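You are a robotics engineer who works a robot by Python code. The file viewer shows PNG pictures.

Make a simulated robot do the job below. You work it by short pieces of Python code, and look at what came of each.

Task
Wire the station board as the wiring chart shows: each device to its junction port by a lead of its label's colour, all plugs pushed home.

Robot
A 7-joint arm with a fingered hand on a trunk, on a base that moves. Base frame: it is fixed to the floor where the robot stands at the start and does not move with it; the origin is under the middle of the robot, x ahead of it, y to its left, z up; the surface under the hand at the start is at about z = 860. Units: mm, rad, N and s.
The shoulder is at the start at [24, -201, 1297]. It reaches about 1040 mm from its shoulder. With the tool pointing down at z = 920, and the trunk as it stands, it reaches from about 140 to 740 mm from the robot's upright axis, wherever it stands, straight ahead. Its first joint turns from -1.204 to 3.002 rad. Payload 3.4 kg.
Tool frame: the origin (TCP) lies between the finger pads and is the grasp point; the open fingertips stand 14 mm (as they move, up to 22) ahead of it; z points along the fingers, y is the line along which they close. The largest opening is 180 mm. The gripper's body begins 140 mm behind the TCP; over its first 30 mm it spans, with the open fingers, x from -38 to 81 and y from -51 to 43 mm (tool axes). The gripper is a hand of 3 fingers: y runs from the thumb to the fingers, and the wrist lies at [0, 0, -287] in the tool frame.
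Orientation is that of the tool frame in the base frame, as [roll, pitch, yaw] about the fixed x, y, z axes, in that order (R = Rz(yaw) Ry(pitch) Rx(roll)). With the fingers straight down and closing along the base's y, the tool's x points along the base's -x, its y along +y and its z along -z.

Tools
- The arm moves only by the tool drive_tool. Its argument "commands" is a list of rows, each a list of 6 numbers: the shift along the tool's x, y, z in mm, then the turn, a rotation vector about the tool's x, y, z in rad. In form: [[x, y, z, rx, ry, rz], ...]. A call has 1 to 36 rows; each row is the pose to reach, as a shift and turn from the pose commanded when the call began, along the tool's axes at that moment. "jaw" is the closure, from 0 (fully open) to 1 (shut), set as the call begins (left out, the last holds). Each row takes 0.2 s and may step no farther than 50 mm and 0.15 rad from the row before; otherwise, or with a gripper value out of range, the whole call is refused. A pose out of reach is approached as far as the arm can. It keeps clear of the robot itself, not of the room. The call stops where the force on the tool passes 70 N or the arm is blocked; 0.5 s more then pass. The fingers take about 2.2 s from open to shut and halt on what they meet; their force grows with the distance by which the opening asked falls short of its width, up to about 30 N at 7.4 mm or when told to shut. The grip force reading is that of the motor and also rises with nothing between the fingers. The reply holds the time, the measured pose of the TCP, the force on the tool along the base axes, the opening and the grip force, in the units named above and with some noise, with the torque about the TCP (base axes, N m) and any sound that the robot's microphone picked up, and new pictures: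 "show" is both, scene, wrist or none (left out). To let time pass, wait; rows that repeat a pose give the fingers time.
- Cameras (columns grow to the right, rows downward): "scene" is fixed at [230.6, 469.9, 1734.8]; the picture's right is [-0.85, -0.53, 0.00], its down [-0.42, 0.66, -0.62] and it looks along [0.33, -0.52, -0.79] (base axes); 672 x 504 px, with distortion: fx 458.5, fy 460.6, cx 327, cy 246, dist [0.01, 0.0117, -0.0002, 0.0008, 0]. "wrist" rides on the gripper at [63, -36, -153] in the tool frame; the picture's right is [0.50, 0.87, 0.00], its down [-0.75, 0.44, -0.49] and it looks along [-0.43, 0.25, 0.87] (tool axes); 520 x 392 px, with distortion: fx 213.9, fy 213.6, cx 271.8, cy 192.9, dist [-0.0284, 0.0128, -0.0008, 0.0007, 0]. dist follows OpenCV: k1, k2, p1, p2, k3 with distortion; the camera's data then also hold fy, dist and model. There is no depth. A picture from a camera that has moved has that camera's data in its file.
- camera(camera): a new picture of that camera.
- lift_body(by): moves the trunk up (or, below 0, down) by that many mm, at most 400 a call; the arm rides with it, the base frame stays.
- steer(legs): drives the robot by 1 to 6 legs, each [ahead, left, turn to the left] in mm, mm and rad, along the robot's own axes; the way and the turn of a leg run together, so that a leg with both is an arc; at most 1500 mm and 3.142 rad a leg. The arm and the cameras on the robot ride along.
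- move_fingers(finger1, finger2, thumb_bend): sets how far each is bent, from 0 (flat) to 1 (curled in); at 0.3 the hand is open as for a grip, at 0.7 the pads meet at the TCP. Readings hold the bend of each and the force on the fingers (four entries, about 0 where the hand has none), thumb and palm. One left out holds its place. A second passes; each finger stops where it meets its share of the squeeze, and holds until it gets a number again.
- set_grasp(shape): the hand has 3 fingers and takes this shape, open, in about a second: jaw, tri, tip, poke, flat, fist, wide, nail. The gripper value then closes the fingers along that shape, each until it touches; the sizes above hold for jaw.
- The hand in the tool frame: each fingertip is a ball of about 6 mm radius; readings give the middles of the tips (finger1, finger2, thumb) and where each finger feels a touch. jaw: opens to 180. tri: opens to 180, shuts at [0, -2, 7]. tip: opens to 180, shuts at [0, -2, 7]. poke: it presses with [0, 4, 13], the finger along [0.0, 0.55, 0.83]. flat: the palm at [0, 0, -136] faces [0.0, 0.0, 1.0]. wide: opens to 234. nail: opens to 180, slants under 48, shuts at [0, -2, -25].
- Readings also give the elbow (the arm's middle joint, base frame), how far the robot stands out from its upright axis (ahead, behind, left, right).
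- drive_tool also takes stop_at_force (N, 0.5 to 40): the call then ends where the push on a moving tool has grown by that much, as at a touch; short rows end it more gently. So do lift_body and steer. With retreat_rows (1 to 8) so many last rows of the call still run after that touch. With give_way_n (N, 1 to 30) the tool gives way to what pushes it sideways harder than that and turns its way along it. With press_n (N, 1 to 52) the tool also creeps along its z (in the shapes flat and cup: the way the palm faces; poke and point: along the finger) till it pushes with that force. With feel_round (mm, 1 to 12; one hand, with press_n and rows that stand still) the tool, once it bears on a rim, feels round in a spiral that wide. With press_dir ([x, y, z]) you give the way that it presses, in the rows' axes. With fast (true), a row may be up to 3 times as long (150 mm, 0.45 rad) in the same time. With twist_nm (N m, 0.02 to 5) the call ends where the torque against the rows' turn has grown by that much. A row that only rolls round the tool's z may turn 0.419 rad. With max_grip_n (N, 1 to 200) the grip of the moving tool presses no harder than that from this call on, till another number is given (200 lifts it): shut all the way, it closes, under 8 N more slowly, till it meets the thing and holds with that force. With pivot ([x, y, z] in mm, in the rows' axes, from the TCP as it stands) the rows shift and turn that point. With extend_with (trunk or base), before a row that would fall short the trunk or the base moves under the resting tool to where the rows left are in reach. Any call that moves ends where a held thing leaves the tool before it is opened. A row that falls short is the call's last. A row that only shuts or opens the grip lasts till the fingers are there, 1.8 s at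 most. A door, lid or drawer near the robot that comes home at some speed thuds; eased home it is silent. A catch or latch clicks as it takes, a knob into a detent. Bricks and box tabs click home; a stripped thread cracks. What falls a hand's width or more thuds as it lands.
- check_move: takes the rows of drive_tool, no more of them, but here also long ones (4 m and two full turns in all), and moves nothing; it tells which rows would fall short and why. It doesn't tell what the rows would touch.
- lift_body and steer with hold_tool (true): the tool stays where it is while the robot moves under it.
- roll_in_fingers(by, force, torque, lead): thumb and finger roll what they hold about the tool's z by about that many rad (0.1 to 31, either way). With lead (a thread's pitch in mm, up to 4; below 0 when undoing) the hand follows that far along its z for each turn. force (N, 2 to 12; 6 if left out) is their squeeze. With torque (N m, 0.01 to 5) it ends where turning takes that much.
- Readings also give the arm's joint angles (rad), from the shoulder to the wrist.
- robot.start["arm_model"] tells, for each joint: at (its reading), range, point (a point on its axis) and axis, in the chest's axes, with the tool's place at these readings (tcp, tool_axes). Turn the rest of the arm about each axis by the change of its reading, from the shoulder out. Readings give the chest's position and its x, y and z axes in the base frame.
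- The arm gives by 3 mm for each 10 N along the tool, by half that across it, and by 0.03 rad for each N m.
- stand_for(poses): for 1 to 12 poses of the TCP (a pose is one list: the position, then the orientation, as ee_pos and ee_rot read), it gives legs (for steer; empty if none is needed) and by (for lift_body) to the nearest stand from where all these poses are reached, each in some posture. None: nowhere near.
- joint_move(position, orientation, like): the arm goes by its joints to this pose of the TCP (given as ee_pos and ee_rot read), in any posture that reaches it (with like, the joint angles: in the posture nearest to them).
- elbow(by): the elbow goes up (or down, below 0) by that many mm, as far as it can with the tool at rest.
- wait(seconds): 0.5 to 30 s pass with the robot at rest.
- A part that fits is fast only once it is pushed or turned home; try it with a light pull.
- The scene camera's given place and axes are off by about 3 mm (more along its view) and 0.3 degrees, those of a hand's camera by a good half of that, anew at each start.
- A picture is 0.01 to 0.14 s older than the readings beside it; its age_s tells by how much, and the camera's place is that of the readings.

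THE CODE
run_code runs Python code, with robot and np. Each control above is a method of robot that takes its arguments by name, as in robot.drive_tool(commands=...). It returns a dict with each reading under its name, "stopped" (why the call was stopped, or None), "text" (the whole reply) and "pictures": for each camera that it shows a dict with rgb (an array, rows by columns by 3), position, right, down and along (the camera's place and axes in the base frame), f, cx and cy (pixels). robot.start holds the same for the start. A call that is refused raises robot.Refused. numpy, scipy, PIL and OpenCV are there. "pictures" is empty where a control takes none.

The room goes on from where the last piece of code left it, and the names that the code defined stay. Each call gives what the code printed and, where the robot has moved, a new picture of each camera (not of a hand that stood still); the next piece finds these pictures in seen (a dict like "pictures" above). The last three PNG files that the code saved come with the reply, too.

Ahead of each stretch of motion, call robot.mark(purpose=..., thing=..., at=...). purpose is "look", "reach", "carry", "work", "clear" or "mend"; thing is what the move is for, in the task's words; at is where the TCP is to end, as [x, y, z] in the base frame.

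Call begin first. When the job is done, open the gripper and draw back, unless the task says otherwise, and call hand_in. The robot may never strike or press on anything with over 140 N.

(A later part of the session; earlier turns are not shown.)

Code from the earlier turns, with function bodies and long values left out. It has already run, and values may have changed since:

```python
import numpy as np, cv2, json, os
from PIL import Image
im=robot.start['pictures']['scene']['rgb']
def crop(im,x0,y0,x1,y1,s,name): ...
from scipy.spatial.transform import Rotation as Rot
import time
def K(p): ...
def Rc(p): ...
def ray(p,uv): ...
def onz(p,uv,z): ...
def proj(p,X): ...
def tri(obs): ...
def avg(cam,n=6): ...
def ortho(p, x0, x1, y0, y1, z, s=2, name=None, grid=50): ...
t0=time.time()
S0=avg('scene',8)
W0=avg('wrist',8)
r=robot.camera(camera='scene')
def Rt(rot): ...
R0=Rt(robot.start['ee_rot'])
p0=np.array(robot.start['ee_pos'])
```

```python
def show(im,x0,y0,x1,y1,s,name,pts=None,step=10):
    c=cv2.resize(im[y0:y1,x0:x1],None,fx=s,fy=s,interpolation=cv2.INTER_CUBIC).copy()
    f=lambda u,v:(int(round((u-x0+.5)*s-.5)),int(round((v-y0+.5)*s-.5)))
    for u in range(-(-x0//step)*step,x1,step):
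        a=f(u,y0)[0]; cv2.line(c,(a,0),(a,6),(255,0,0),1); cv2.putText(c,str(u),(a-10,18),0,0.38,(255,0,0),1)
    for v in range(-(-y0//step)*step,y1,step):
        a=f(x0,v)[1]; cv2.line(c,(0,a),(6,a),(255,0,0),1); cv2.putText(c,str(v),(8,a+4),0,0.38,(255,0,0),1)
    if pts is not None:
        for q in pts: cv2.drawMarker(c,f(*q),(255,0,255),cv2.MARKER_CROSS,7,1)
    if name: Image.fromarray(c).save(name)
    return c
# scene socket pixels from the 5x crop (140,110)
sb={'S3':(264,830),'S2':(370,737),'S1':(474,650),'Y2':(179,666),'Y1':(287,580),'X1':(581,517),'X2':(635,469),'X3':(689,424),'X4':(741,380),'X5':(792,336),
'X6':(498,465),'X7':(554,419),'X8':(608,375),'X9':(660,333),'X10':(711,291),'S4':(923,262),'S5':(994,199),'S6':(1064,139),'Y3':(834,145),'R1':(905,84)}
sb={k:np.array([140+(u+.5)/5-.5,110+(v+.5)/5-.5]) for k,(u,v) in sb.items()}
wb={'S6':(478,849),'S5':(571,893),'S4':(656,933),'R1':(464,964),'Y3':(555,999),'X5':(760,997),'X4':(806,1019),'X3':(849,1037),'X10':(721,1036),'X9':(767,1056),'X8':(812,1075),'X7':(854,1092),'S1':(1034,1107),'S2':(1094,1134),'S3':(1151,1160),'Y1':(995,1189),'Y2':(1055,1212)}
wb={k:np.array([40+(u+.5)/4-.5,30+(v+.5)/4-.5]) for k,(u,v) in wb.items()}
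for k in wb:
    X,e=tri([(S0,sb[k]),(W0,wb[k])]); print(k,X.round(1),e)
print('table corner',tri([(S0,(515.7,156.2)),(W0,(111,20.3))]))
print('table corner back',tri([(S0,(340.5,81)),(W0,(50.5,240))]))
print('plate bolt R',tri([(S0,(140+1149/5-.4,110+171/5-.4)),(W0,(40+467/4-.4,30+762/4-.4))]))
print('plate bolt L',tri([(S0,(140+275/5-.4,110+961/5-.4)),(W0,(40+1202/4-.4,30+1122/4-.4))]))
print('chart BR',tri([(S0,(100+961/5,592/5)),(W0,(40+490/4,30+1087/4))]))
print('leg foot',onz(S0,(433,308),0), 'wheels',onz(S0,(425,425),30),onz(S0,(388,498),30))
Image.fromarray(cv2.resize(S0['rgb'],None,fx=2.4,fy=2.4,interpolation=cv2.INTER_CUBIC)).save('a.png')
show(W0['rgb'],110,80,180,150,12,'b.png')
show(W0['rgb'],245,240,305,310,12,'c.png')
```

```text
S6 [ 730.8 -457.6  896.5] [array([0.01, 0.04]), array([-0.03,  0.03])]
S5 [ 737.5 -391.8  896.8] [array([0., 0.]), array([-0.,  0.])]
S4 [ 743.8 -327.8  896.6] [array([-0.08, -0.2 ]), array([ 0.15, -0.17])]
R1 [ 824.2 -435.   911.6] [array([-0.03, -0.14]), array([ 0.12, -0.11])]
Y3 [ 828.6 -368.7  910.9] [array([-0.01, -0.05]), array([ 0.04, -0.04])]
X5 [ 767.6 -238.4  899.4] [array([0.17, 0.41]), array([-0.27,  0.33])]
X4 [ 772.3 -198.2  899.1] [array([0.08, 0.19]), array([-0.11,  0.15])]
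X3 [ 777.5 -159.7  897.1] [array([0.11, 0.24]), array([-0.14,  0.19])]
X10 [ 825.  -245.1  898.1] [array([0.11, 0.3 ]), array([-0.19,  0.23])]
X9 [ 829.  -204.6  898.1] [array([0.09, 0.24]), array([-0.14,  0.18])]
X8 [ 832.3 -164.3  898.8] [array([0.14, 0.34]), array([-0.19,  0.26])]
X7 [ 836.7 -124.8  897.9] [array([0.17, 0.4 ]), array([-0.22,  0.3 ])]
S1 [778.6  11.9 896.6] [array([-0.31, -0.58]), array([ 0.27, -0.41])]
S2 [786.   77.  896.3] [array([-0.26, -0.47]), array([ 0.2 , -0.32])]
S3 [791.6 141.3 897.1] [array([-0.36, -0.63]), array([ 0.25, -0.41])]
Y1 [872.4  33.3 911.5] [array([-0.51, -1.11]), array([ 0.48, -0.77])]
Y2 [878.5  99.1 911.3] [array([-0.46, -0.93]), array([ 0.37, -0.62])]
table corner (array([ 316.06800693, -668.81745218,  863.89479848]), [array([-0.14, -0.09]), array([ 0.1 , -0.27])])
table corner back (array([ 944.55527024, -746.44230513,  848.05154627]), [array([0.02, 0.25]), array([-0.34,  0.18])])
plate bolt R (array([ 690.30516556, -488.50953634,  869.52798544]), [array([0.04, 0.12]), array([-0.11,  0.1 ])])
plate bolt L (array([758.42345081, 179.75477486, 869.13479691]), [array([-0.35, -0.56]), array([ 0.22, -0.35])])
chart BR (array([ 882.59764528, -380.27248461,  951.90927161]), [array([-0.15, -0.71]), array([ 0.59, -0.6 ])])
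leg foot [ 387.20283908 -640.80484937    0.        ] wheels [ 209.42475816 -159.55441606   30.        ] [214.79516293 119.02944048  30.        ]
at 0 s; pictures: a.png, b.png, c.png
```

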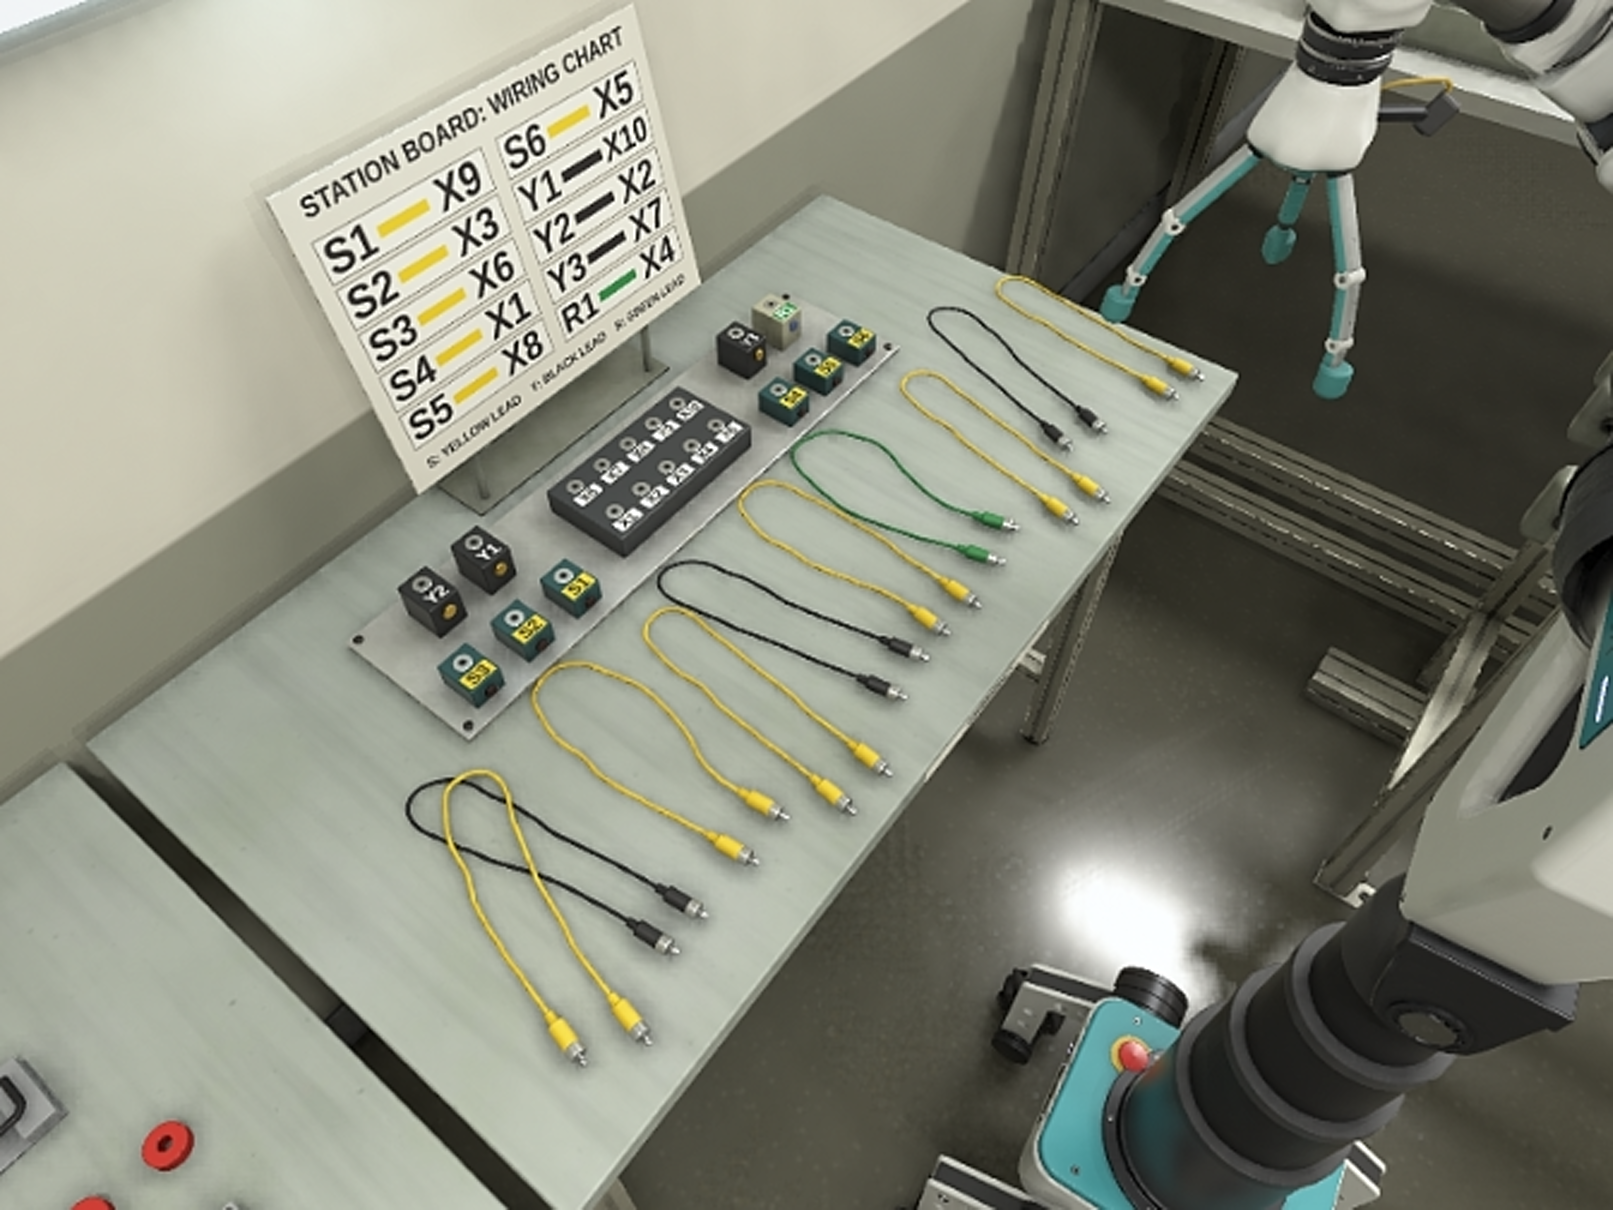

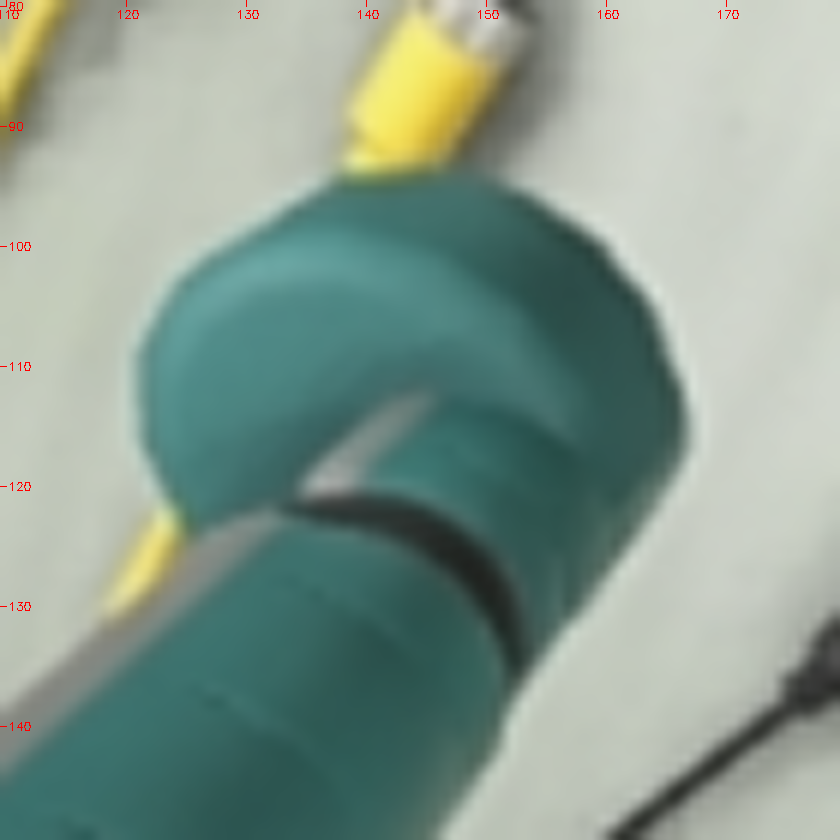

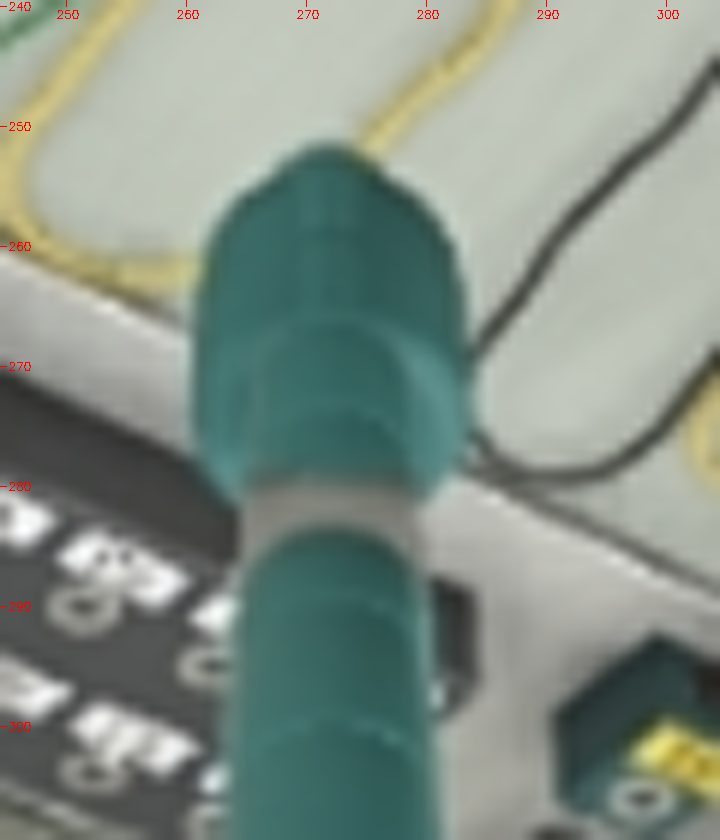

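```python
from scipy.optimize import least_squares
AM=robot.start['arm_model']
q0=np.array(AM['at']);AX=np.array(AM['axis']);AX/=np.linalg.norm(AX,axis=1,keepdims=True);PT=np.array(AM['point']);RG=np.array(AM['range'])
def orth(M):
    u,s,vt=np.linalg.svd(M); return u@vt
TA=orth(np.array(AM['tool_axes']).T);TP=np.array(AM['tcp'])
def fk(q,cp,cR,full=False):
    R=np.eye(3);t=np.zeros(3);pts=[]
    for i in range(7):
        pts.append(cp+cR@(R@PT[i]+t))
        Ri=Rot.from_rotvec(AX[i]*(q[i]-q0[i])).as_matrix()
        t=t+R@(PT[i]-Ri@PT[i]);R=R@Ri
    p=cp+cR@(R@TP+t);Ro=cR@R@TA
    return (p,Ro,np.array(pts)) if full else (p,Ro)
cp0=np.array(robot.start['chest position']);cR0=orth(np.array(robot.start['chest axes']).T)
print(fk(np.array(robot.start['joint angles']),cp0,cR0,True))
def ik(p,R,cp,cR,qi,w=0.5):
    mid=RG.mean(1);half=(RG[:,1]-RG[:,0])/2
    def f(q):
        a,B=fk(q,cp,cR)
        return np.r_[a-p,300*Rot.from_matrix(B@R.T).as_rotvec(),w*(q-qi),1.0*((q-mid)/half)**5]
    s=least_squares(f,np.clip(qi,RG[:,0]+1e-3,RG[:,1]-1e-3),bounds=(RG[:,0],RG[:,1]))
    return s.x,np.linalg.norm(s.fun[:6])
def gripR(d,side,theta,phi):
    """tool orientation for a plug with pin direction d; 'side' = unit vector from the plug toward the hand (normal to d);
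    theta = angle between tool z and d; phi = azimuth of d in the tool frame"""
    d=np.array(d,float);side=np.array(side,float)
    z=np.cos(theta)*d-np.sin(theta)*side
    u=np.sin(theta)*d+np.cos(theta)*side
    v=np.cross(z,u)
    x=np.cos(phi)*u-np.sin(phi)*v;y=np.sin(phi)*u+np.cos(phi)*v
    return np.array([x,y,z]).T
D=np.radians
np.set_printoptions(precision=2,suppress=True,linewidth=160)
for phi in(-30,30,90,-90):
  print('phi',phi)
  for b in ([150,50,0],[150,50,130]):
    cp=cp0+b
    for nm,p,R in [('L6',(460,-157,869),gripR((-1,0,0),(0,0,1),D(45),D(phi))),('L10',(390,-655,869),gripR((-.98,.17,0),(0,0,1),D(45),D(phi))),('L1',(510,345,869),gripR((-.97,.24,0),(0,0,1),D(45),D(phi))),
               ('X1',(785,-80,920),gripR((0,0,-1),(-1,0,0),D(45),D(phi))),('Y2',(878,99,935),gripR((0,0,-1),(-1,0,0),D(45),D(phi)))]:
        q,e=ik(np.array(p),R,cp,cR0,q0); print(b,nm,q,round(e,1),fk(q,cp,cR0,True)[2][3])
print(onz(S0,(555,372),0),onz(S0,(548,283),0),onz(S0,(420,110),500))
```

```text
(array([ 309.98923292, -350.21448909, 1165.02608637]), array([[-0.9999971 , -0.00177924,  0.00162413],
       [-0.0017878 ,  0.99998446, -0.00528009],
       [-0.00161471, -0.00528298, -0.99998474]]), array([[  24.51844992, -125.6038457 , 1297.53652227],
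       [  24.52497835, -200.50490556, 1297.50202528],
       [  36.47831728, -315.05779444, 1290.31847903],
       [  92.41593071, -580.53030879, 1289.23333913],
       [ 187.7860279 , -540.12335648, 1346.0009599 ],
       [ 309.53484189, -348.70104309, 1452.28249276],
       [ 309.58347012, -348.95894202, 1397.27248346]]))
phi -30
[150, 50, 0] L6 [ 1.25  0.82 -1.76  1.52 -1.27  1.73  2.79] 0.0 [ 443.61 -408.97 1198.05]
[150, 50, 0] L10 [ 1.09  1.19 -1.55  0.52 -1.67  1.88  1.55] 0.0 [ 327.47 -495.59 1216.09]
[150, 50, 0] L1 [ 1.33 -0.4  -2.3   0.49 -0.42  1.51  3.  ] 1.1 [ 503.11   21.98 1190.79]
[150, 50, 0] X1 [ 0.54  0.59 -0.6   1.98 -2.83  1.41  2.82] 0.0 [ 363.64 -351.03 1027.1 ]
[150, 50, 0] Y2 [ 0.96  0.23 -0.97  1.48 -2.86  1.39  3.  ] 3.7 [ 494.98 -211.25 1090.83]
[150, 50, 130] L6 [ 0.95  0.69 -1.57  1.23 -1.49  1.7   2.64] 0.0 [ 429.74 -369.88 1238.18]
[150, 50, 130] L10 [ 0.79  0.88 -0.18  0.12 -2.86  1.73  1.37] 17.1 [ 371.18 -443.51 1270.76]
[150, 50, 130] L1 [ 1.05 -0.4  -2.1   0.27 -0.78  1.45  2.9 ] 31.0 [ 460.87   25.52 1237.43]
[150, 50, 130] X1 [ 0.58  0.66 -0.89  1.75 -2.86  1.1   3.  ] 12.1 [ 363.24 -367.41 1169.76]
[150, 50, 130] Y2 [ 0.88  0.21 -1.05  1.24 -2.86  1.11  3.  ] 24.2 [ 477.04 -203.19 1193.4 ]
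phi 30
[150, 50, 0] L6 [ 1.19  0.82 -1.66  1.52 -1.31  1.78  1.76] 0.0 [ 437.19 -409.84 1184.1 ]
[150, 50, 0] L10 [ 1.09  1.19 -1.56  0.52 -1.67  1.88  0.5 ] 0.0 [ 327.53 -495.6  1216.25]
[150, 50, 0] L1 [ 1.13 -0.4  -1.52  0.36 -1.27  1.69  2.03] 0.1 [ 482.84   29.43 1150.31]
[150, 50, 0] X1 [ 1.04  0.8  -1.24  1.94 -2.65  1.27  2.21] 0.0 [ 428.72 -404.2  1155.66]
[150, 50, 0] Y2 [ 1.34  0.28 -1.51  1.42 -2.55  1.23  2.33] 0.0 [ 541.8  -227.85 1206.75]
[150, 50, 130] L6 [ 0.94  0.69 -1.55  1.23 -1.51  1.71  1.6 ] 0.0 [ 428.13 -369.85 1236.  ]
[150, 50, 130] L10 [ 0.79  0.88 -0.18  0.12 -2.86  1.73  0.33] 17.1 [ 371.17 -443.52 1270.77]
[150, 50, 130] L1 [ 1.05 -0.4  -2.09  0.27 -0.78  1.45  1.85] 31.0 [ 460.86   25.52 1237.43]
[150, 50, 130] X1 [ 0.9   0.72 -1.35  1.75 -2.86  1.08  2.31] 0.0 [ 418.8  -381.33 1237.38]
[150, 50, 130] Y2 [ 1.21  0.2  -1.65  1.22 -2.67  1.03  2.45] 0.0 [ 530.95 -196.1  1286.12]
phi 90
[150, 50, 0] L6 [ 1.17  0.82 -1.64  1.52 -1.32  1.79  0.71] 0.0 [ 435.92 -409.91 1181.38]
[150, 50, 0] L10 [ 1.1   1.19 -1.56  0.52 -1.67  1.88 -0.54] 0.0 [ 327.64 -495.58 1216.37]
[150, 50, 0] L1 [ 1.13 -0.4  -1.52  0.36 -1.28  1.7   0.99] 0.1 [ 482.73   29.42 1150.08]
[150, 50, 0] X1 [ 1.23  0.8  -1.47  1.93 -2.61  1.22  1.29] 0.0 [ 447.38 -405.14 1198.44]
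[150, 50, 0] Y2 [ 1.45  0.27 -1.67  1.41 -2.46  1.17  1.38] 0.0 [ 550.01 -221.35 1241.8 ]
[150, 50, 130] L6 [ 0.93  0.69 -1.55  1.23 -1.51  1.71  0.55] 0.0 [ 427.68 -369.85 1235.41]
[150, 50, 130] L10 [ 0.79  0.88 -0.18  0.12 -2.86  1.73 -0.72] 17.1 [ 371.16 -443.53 1270.77]
[150, 50, 130] L1 [ 1.05 -0.4  -2.1   0.27 -0.78  1.45  0.81] 31.0 [ 460.86   25.52 1237.42]
[150, 50, 130] X1 [ 1.13  0.71 -1.65  1.74 -2.82  1.04  1.47] 0.0 [ 455.31 -375.48 1287.34]
[150, 50, 130] Y2 [ 1.32  0.17 -1.83  1.2  -2.58  0.98  1.52] 0.0 [ 543.45 -183.22 1318.26]
phi -90
[150, 50, 0] L6 [ 1.55  0.58 -2.57  1.15 -0.64  1.55  3.  ] 132.8 [ 505.73 -345.42 1259.83]
[150, 50, 0] L10 [ 1.09  1.19 -1.54  0.52 -1.68  1.88  2.6 ] 0.0 [ 327.28 -495.56 1215.61]
[150, 50, 0] L1 [ 1.96 -0.31 -2.57  1.89  1.03  0.28  3.  ] 163.8 [ 520.88  -17.81 1405.01]
[150, 50, 0] X1 [ 0.19  0.07  0.11  2.   -2.86  1.39  3.  ] 52.2 [ 272.35 -179.19  925.09]
[150, 50, 0] Y2 [ 0.47 -0.06 -0.08  1.56 -2.86  1.2   3.  ] 113.8 [ 371.71 -125.35  966.49]
[150, 50, 130] L6 [ 0.93  0.13 -1.58  0.03 -1.59  1.93  3.  ] 102.7 [ 480.9  -168.09 1193.15]
[150, 50, 130] L10 [ 0.79  0.88 -0.18  0.12 -2.86  1.73  2.42] 17.1 [ 371.19 -443.5  1270.76]
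[150, 50, 130] L1 [ 0.99 -0.4  -1.47  0.6   1.71 -1.52  1.19] 23.1 [ 458.62   29.31 1237.63]
[150, 50, 130] X1 [ 0.07  0.08  0.05  1.76 -2.86  1.02  3.  ] 45.2 [ 228.35 -184.54 1046.67]
[150, 50, 130] Y2 [ 0.39 -0.05 -0.12  1.31 -2.86  0.87  3.  ] 100.2 [ 343.99 -125.71 1081.45]
[-137.07 -631.21   -0.  ] [    3.63 -1036.8      0.  ] [  808.72 -1219.89   500.  ]
at 0 s; pictures: none, as the robot has not moved
```

```python
from scipy.spatial.transform import Slerp
LOG=[]
class St: pass
st=St(); st.r=robot.start; st.p=np.array(robot.start['ee_pos']); st.R=Rt(robot.start['ee_rot'])
def upd(r,cmd=None):
    st.r=r; LOG.append({k:v for k,v in r.items() if k!='pictures'})
    if cmd is not None and not r['stopped']: st.p,st.R=cmd
    else: st.p=np.array(r['ee_pos']); st.R=Rt(r['ee_rot'])
    return r
def meas(r=None):
    r=r or st.r; return np.array(r['ee_pos']),Rt(r['ee_rot'])
def brief(r):
    print('t',r['time'],'stop',r['stopped'],'pos',r['ee_pos'],'rot',r['ee_rot'],'F',r['force'],'M',r['moment'],'open',r['opening'],'gf',r['grip_force'],'\n   ff',r['finger forces'],'tips',r['fingertips'],'bend',r['bend'],'q',r['joint angles'])
    ex={k:v for k,v in r.items() if k not in robot.start}
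    if ex: print('   extra',ex)
def rows_of(poses):
    return [list(map(float,np.r_[st.R.T@(p-st.p),Rot.from_matrix(st.R.T@R).as_rotvec()])) for p,R in poses]
def seg(p0,R0,p1,R1,v=40,w=0.12,nmin=1):
    rv=Rot.from_matrix(R0.T@R1).as_rotvec()
    n=max(nmin,int(np.ceil(max(np.linalg.norm(p1-p0)/v,np.linalg.norm(rv)/w))))
    return [(p0+(p1-p0)*s,R0@Rot.from_rotvec(rv*s).as_matrix()) for s in np.arange(1,n+1)/n]
def drive(poses,**kw):
    r=robot.drive_tool(commands=rows_of(poses),**kw)
    return upd(r,poses[-1])
robot.mark(purpose='reach',thing='yellow lead for S4-X1',at=[461,-307,1162])
r=upd(robot.steer(legs=[[150,50,0]])); print(r['text'])
W1=avg('wrist',4); W1r=r
p1=np.array([450,-220,1020.]);R1=gripR((-1,0,0),(0,0,1),D(70),D(15))
robot.mark(purpose='reach',thing='yellow lead for S4-X1',at=list(p1))
r=drive(seg(st.p,st.R,p1,R1,nmin=9),jaw=0.82); print(r['text'])
W2=avg('wrist',4); W2r=r; S2=avg('scene',4)
Image.fromarray(cv2.resize(W2['rgb'],None,fx=3,fy=3,interpolation=cv2.INTER_CUBIC)).save('a.png')
u,v=proj(S2,p1).astype(int); show(S2['rgb'],u-60,max(0,v-130),u+110,v+30,7,'b.png')
```

```text
time: 2.0
ee_pos: [462.6, -307.1, 1162.1]
ee_rot: [-3.14, 0.0, 3.141]
force: [-0.2, 0.8, -0.4]
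moment: [0.01, -0.01, -0.01]
opening: 179.8
grip_force: 0.0
shape: jaw
bend: [0.3, 0.3, 0.3]
finger forces: [0.0, 0.0, 0.0, 0.0, 0.0, 0.0]
fingertips: [[83.0, 47.4, 6.6], [-83.3, 48.6, 6.7], [-0.3, -95.4, 7.1]]
joint angles: [1.047, 1.45, -0.529, 2.136, -1.344, 2.03, 2.276]
elbow: [243.1, -532.0, 1286.0]
trunk travel left (down, up): [-404.0, 139.0]
robot x, y, heading: [153.7, 51.3, 0.001]
stands out: [411.0, 279.0, 258.0, 665.0]
chest position: [157.2, 42.3, 1297.8]
chest axes: [[0.9999, 0.0002, -0.0153], [-0.0001, 1.0, 0.0058], [0.0153, -0.0058, 0.9999]]
time: 5.1
ee_pos: [450.6, -219.9, 1019.4]
ee_rot: [3.046, -0.335, -2.859]
force: [0.6, -0.9, 0.4]
moment: [-0.02, 0.02, 0.0]
opening: 31.4
grip_force: 0.1
shape: jaw
bend: [0.63, 0.63, 0.63]
finger forces: [0.1, 0.1, 0.0, 0.0, 0.0, 0.0]
fingertips: [[18.5, 11.1, 6.1], [-19.3, 11.6, 7.4], [-0.1, -22.5, 6.6]]
joint angles: [1.148, 1.189, -1.112, 2.077, -1.415, 1.916, 2.215]
elbow: [336.5, -497.8, 1237.3]
joints allow a turn about the tool's z of: [0.698, -5.061]
trunk travel left (down, up): [-404.0, 139.0]
robot x, y, heading: [153.8, 51.1, 0.001]
stands out: [498.0, 279.0, 258.0, 633.0]
chest position: [159.5, 43.5, 1295.7]
chest axes: [[0.9999, 0.0001, -0.0164], [-0.0001, 1.0, 0.0051], [0.0164, -0.0051, 0.9999]]
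at 5 s; pictures: scene, wrist, a.png, b.png
```

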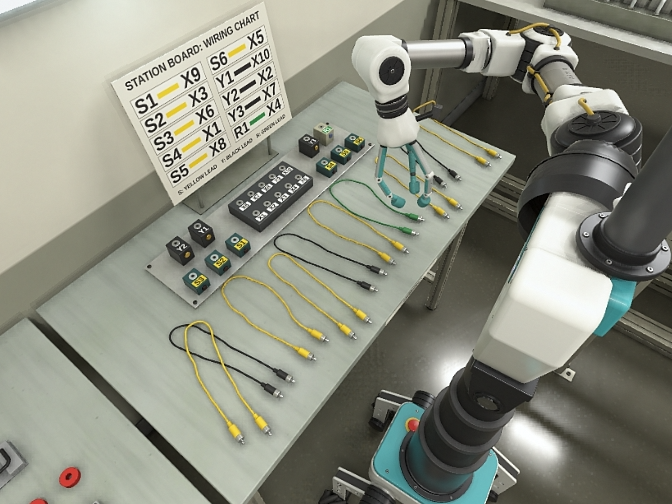

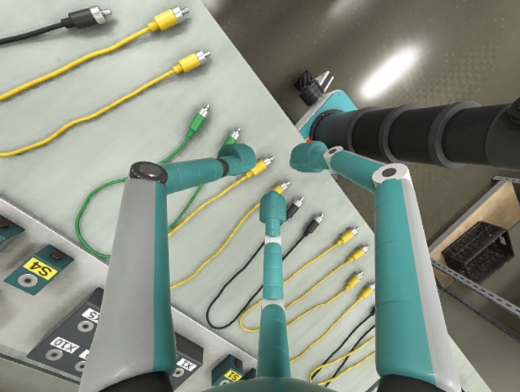

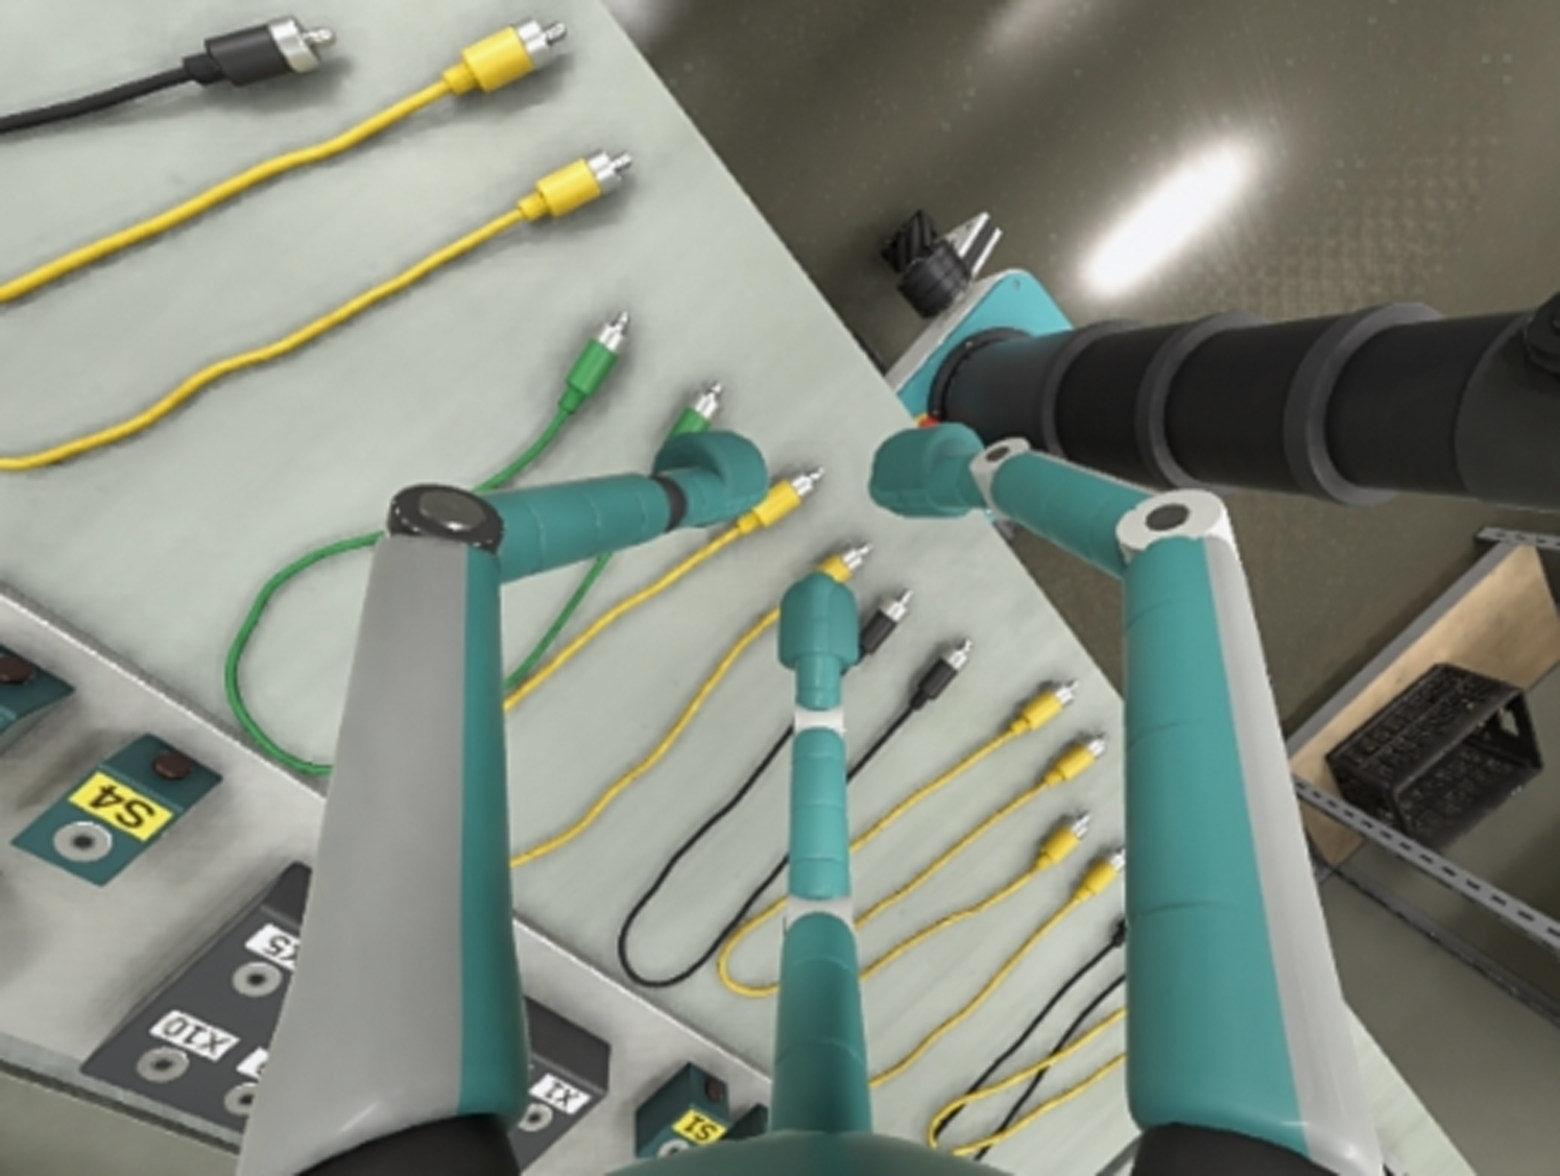

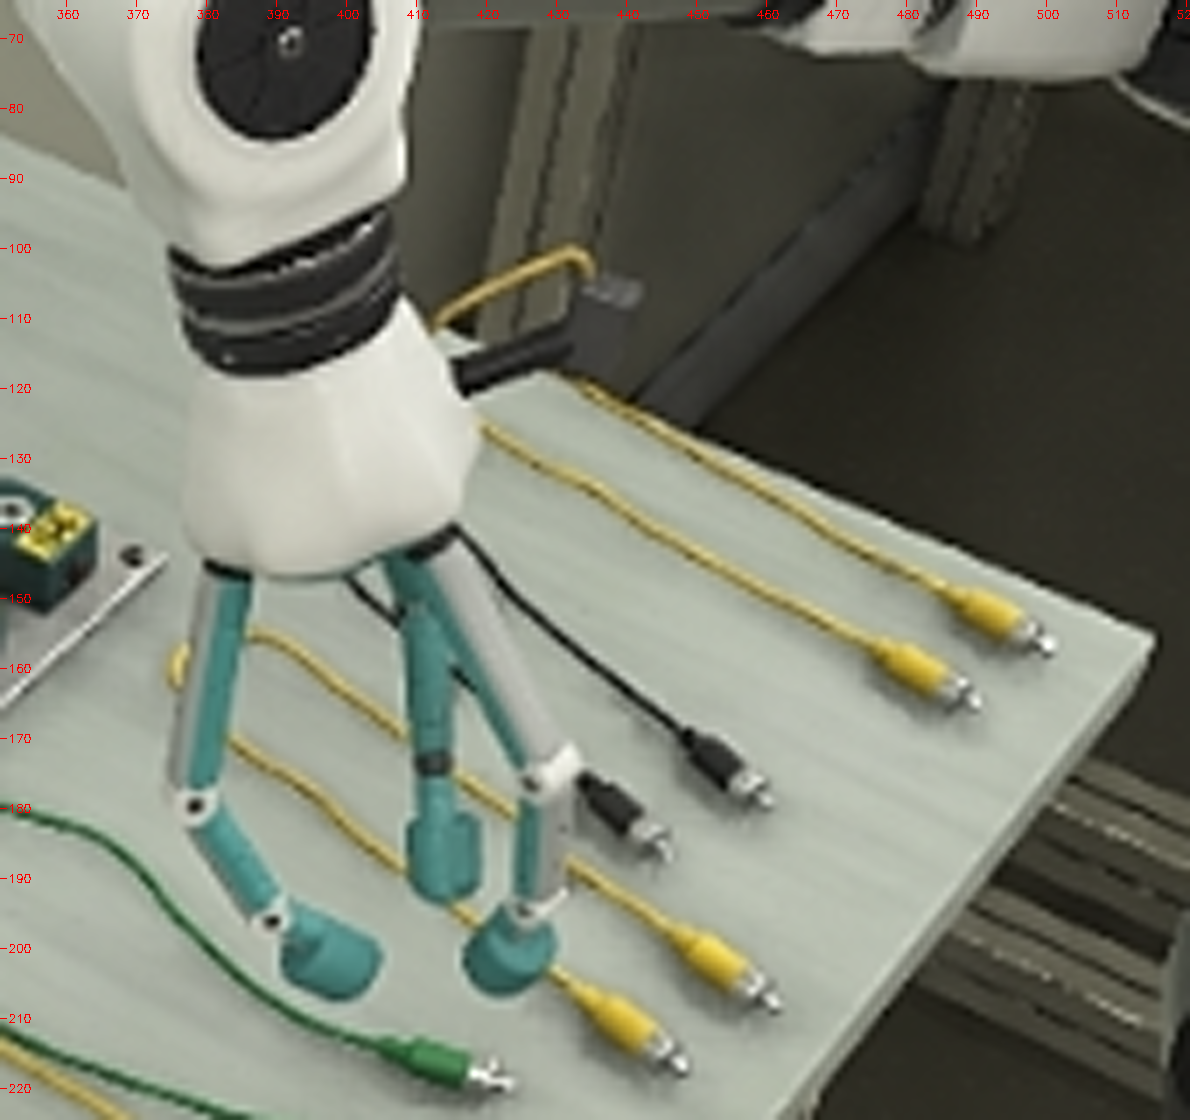

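```python
W2=avg('wrist',10); S2=avg('scene',10)
p,R=meas(W2r)
tips=np.array(W2r['fingertips'])@R.T+p
show(W2['rgb'],200,130,350,250,9,'a.png',proj(W2,tips))
show(S2['rgb'],370,165,440,220,18,'b.png',proj(S2,tips),step=5)
show(W2['rgb'],130,0,220,90,13,'c.png')
print(R.T@(W2['position']-p), R.T@Rc(W2))
```

```text
[  65.28  -35.71 -153.34] [[ 0.5  -0.75 -0.43]
 [ 0.87  0.43  0.25]
 [-0.   -0.49  0.87]]
at 5 s; pictures: a.png, b.png, c.png
```

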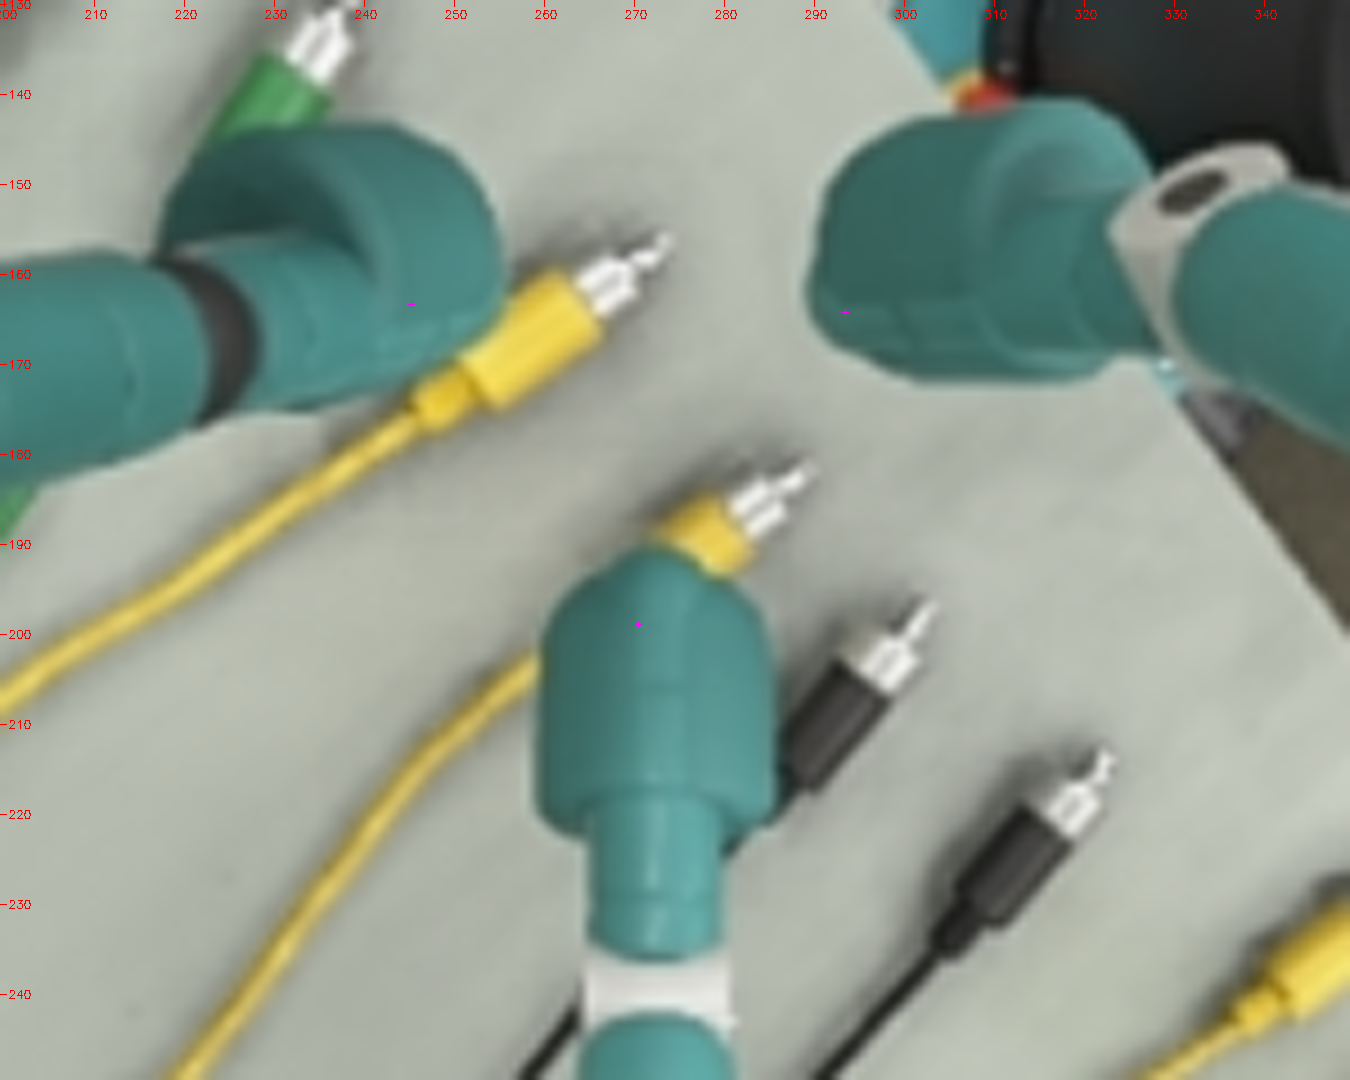

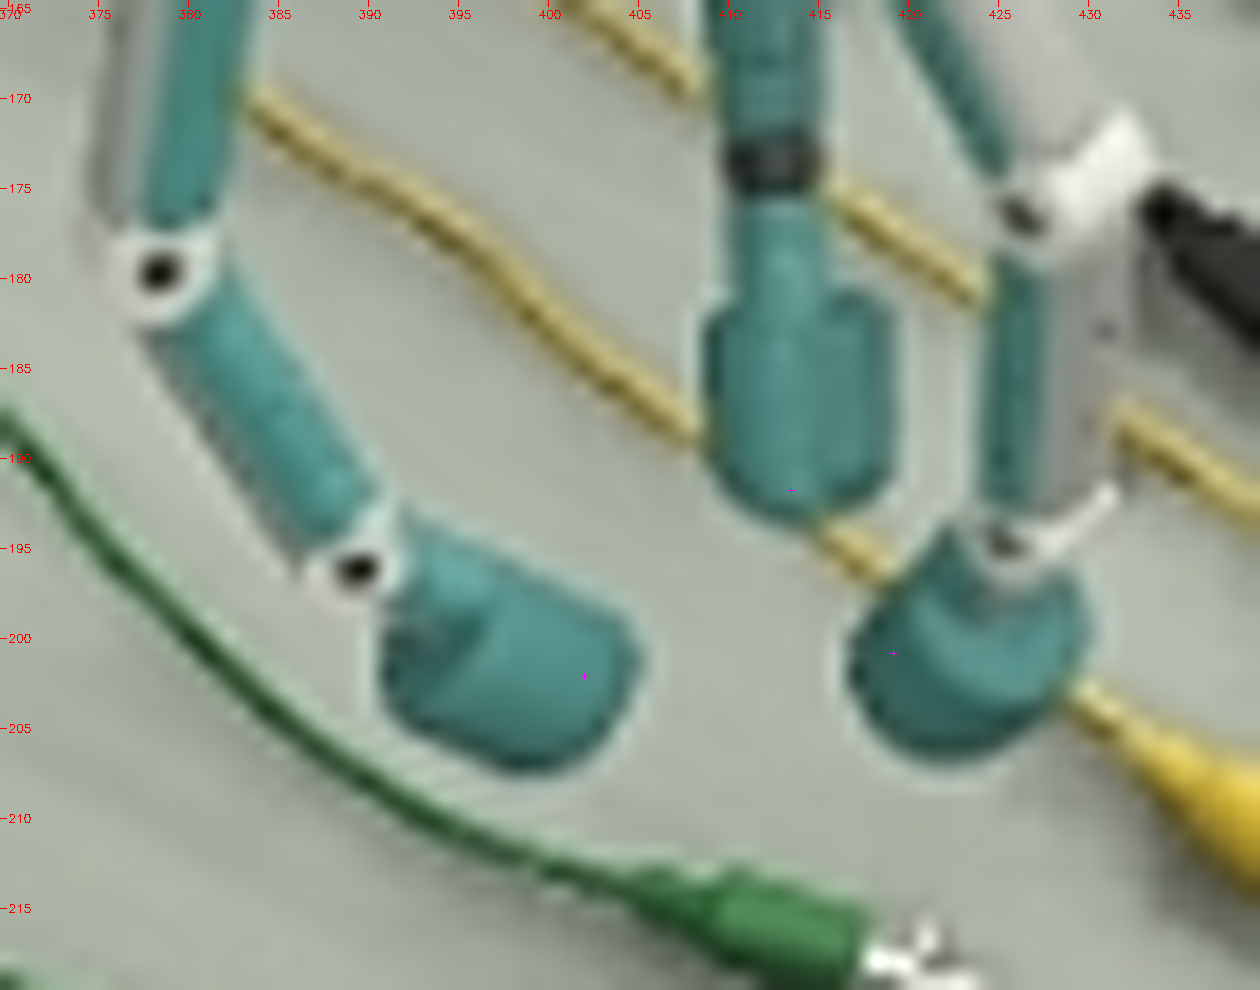

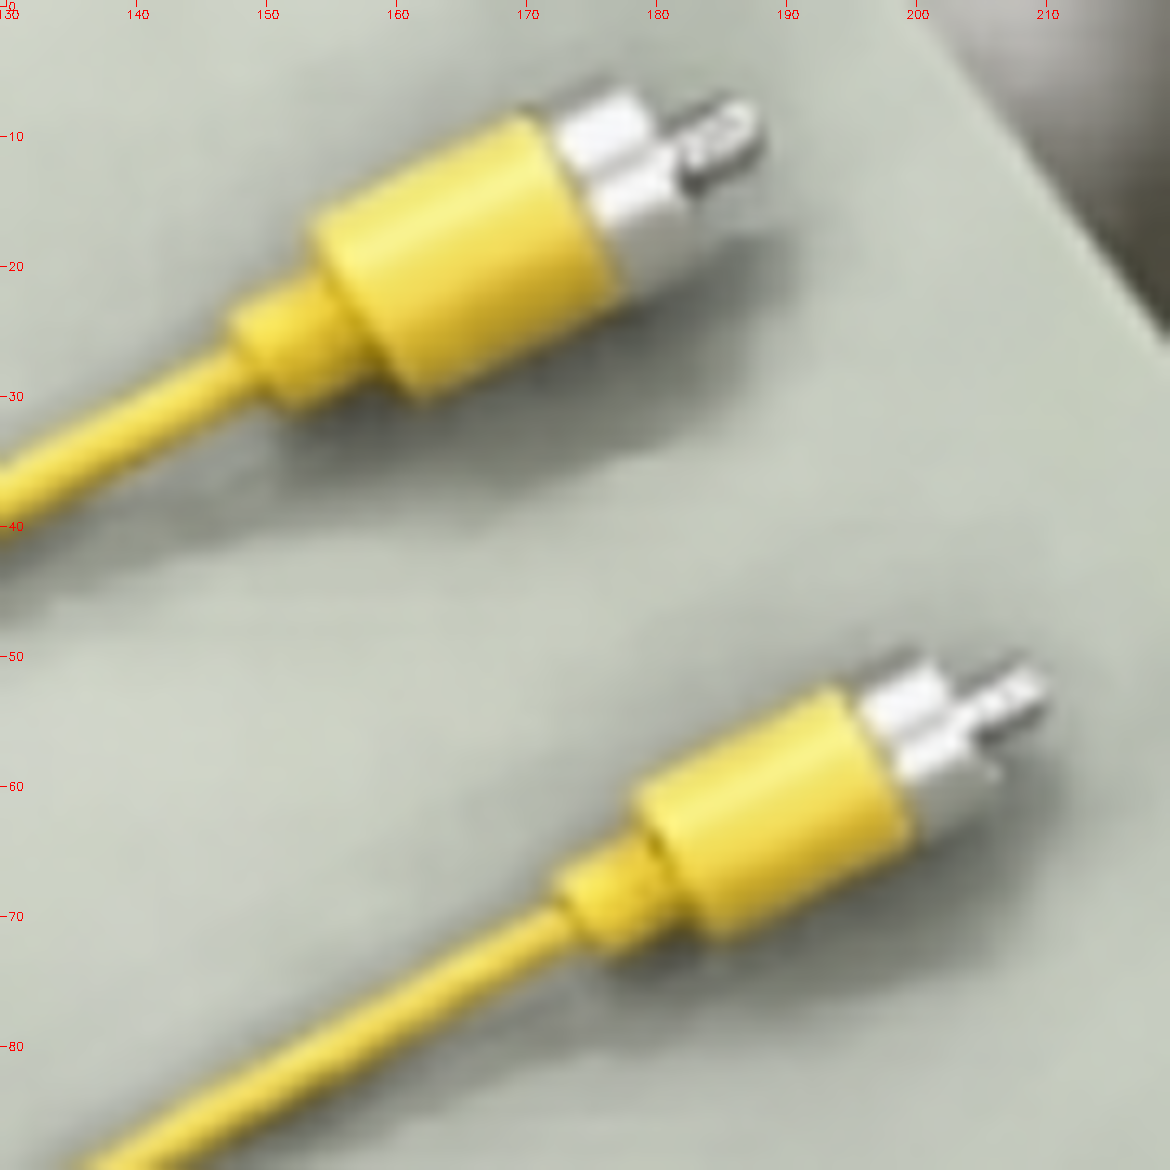

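```python
for Wp,rr in((W0,robot.start),(W1,W1r),(W2,W2r)):
    p,R=meas(rr); print(R.T@(Wp['position']-p)); print((R.T@Rc(Wp)).round(4).tolist())
for i in range(3):
    r=robot.camera(camera='wrist'); q=r['pictures']['wrist']; print(r.keys(),q['position'],q['along'],q['age_s'])
Image.fromarray(cv2.resize(W1['rgb'],None,fx=3,fy=3,interpolation=cv2.INTER_CUBIC)).save('a.png')
a=ortho(W2,360,520,-440,-130,869,4,None,25); b=ortho(W1,360,520,-440,-130,869,4,None,25); c=ortho(S0,360,520,-440,-130,869,4,None,25); d=ortho(W0,360,520,-440,-130,869,4,None,25)
Image.fromarray(np.vstack([a,b])).save('b.png');Image.fromarray(np.vstack([c,d])).save('c.png')
```

```text
[  63.38  -37.98 -153.64]
[[0.5011, -0.7523, -0.4278], [0.8654, 0.4355, 0.248], [-0.0003, -0.4945, 0.8692]]
[  64.38  -38.28 -153.54]
[[0.5007, -0.7531, -0.4267], [0.8656, 0.4333, 0.251], [-0.0041, -0.4951, 0.8688]]
[  65.28  -35.71 -153.34]
[[0.4983, -0.7549, -0.4265], [0.867, 0.4337, 0.2454], [-0.0003, -0.492, 0.8706]]
dict_keys(['stopped', 'text', 'taken', 'pictures']) [ 452.5 -271.6 1181.8] [ 0.03  0.35 -0.94] 0.035
dict_keys(['stopped', 'text', 'taken', 'pictures']) [ 452.5 -271.6 1181.8] [ 0.03  0.35 -0.94] 0.035
dict_keys(['stopped', 'text', 'taken', 'pictures']) [ 452.5 -271.6 1181.8] [ 0.03  0.35 -0.94] 0.035
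at 5 s; pictures: a.png, b.png, c.png
```

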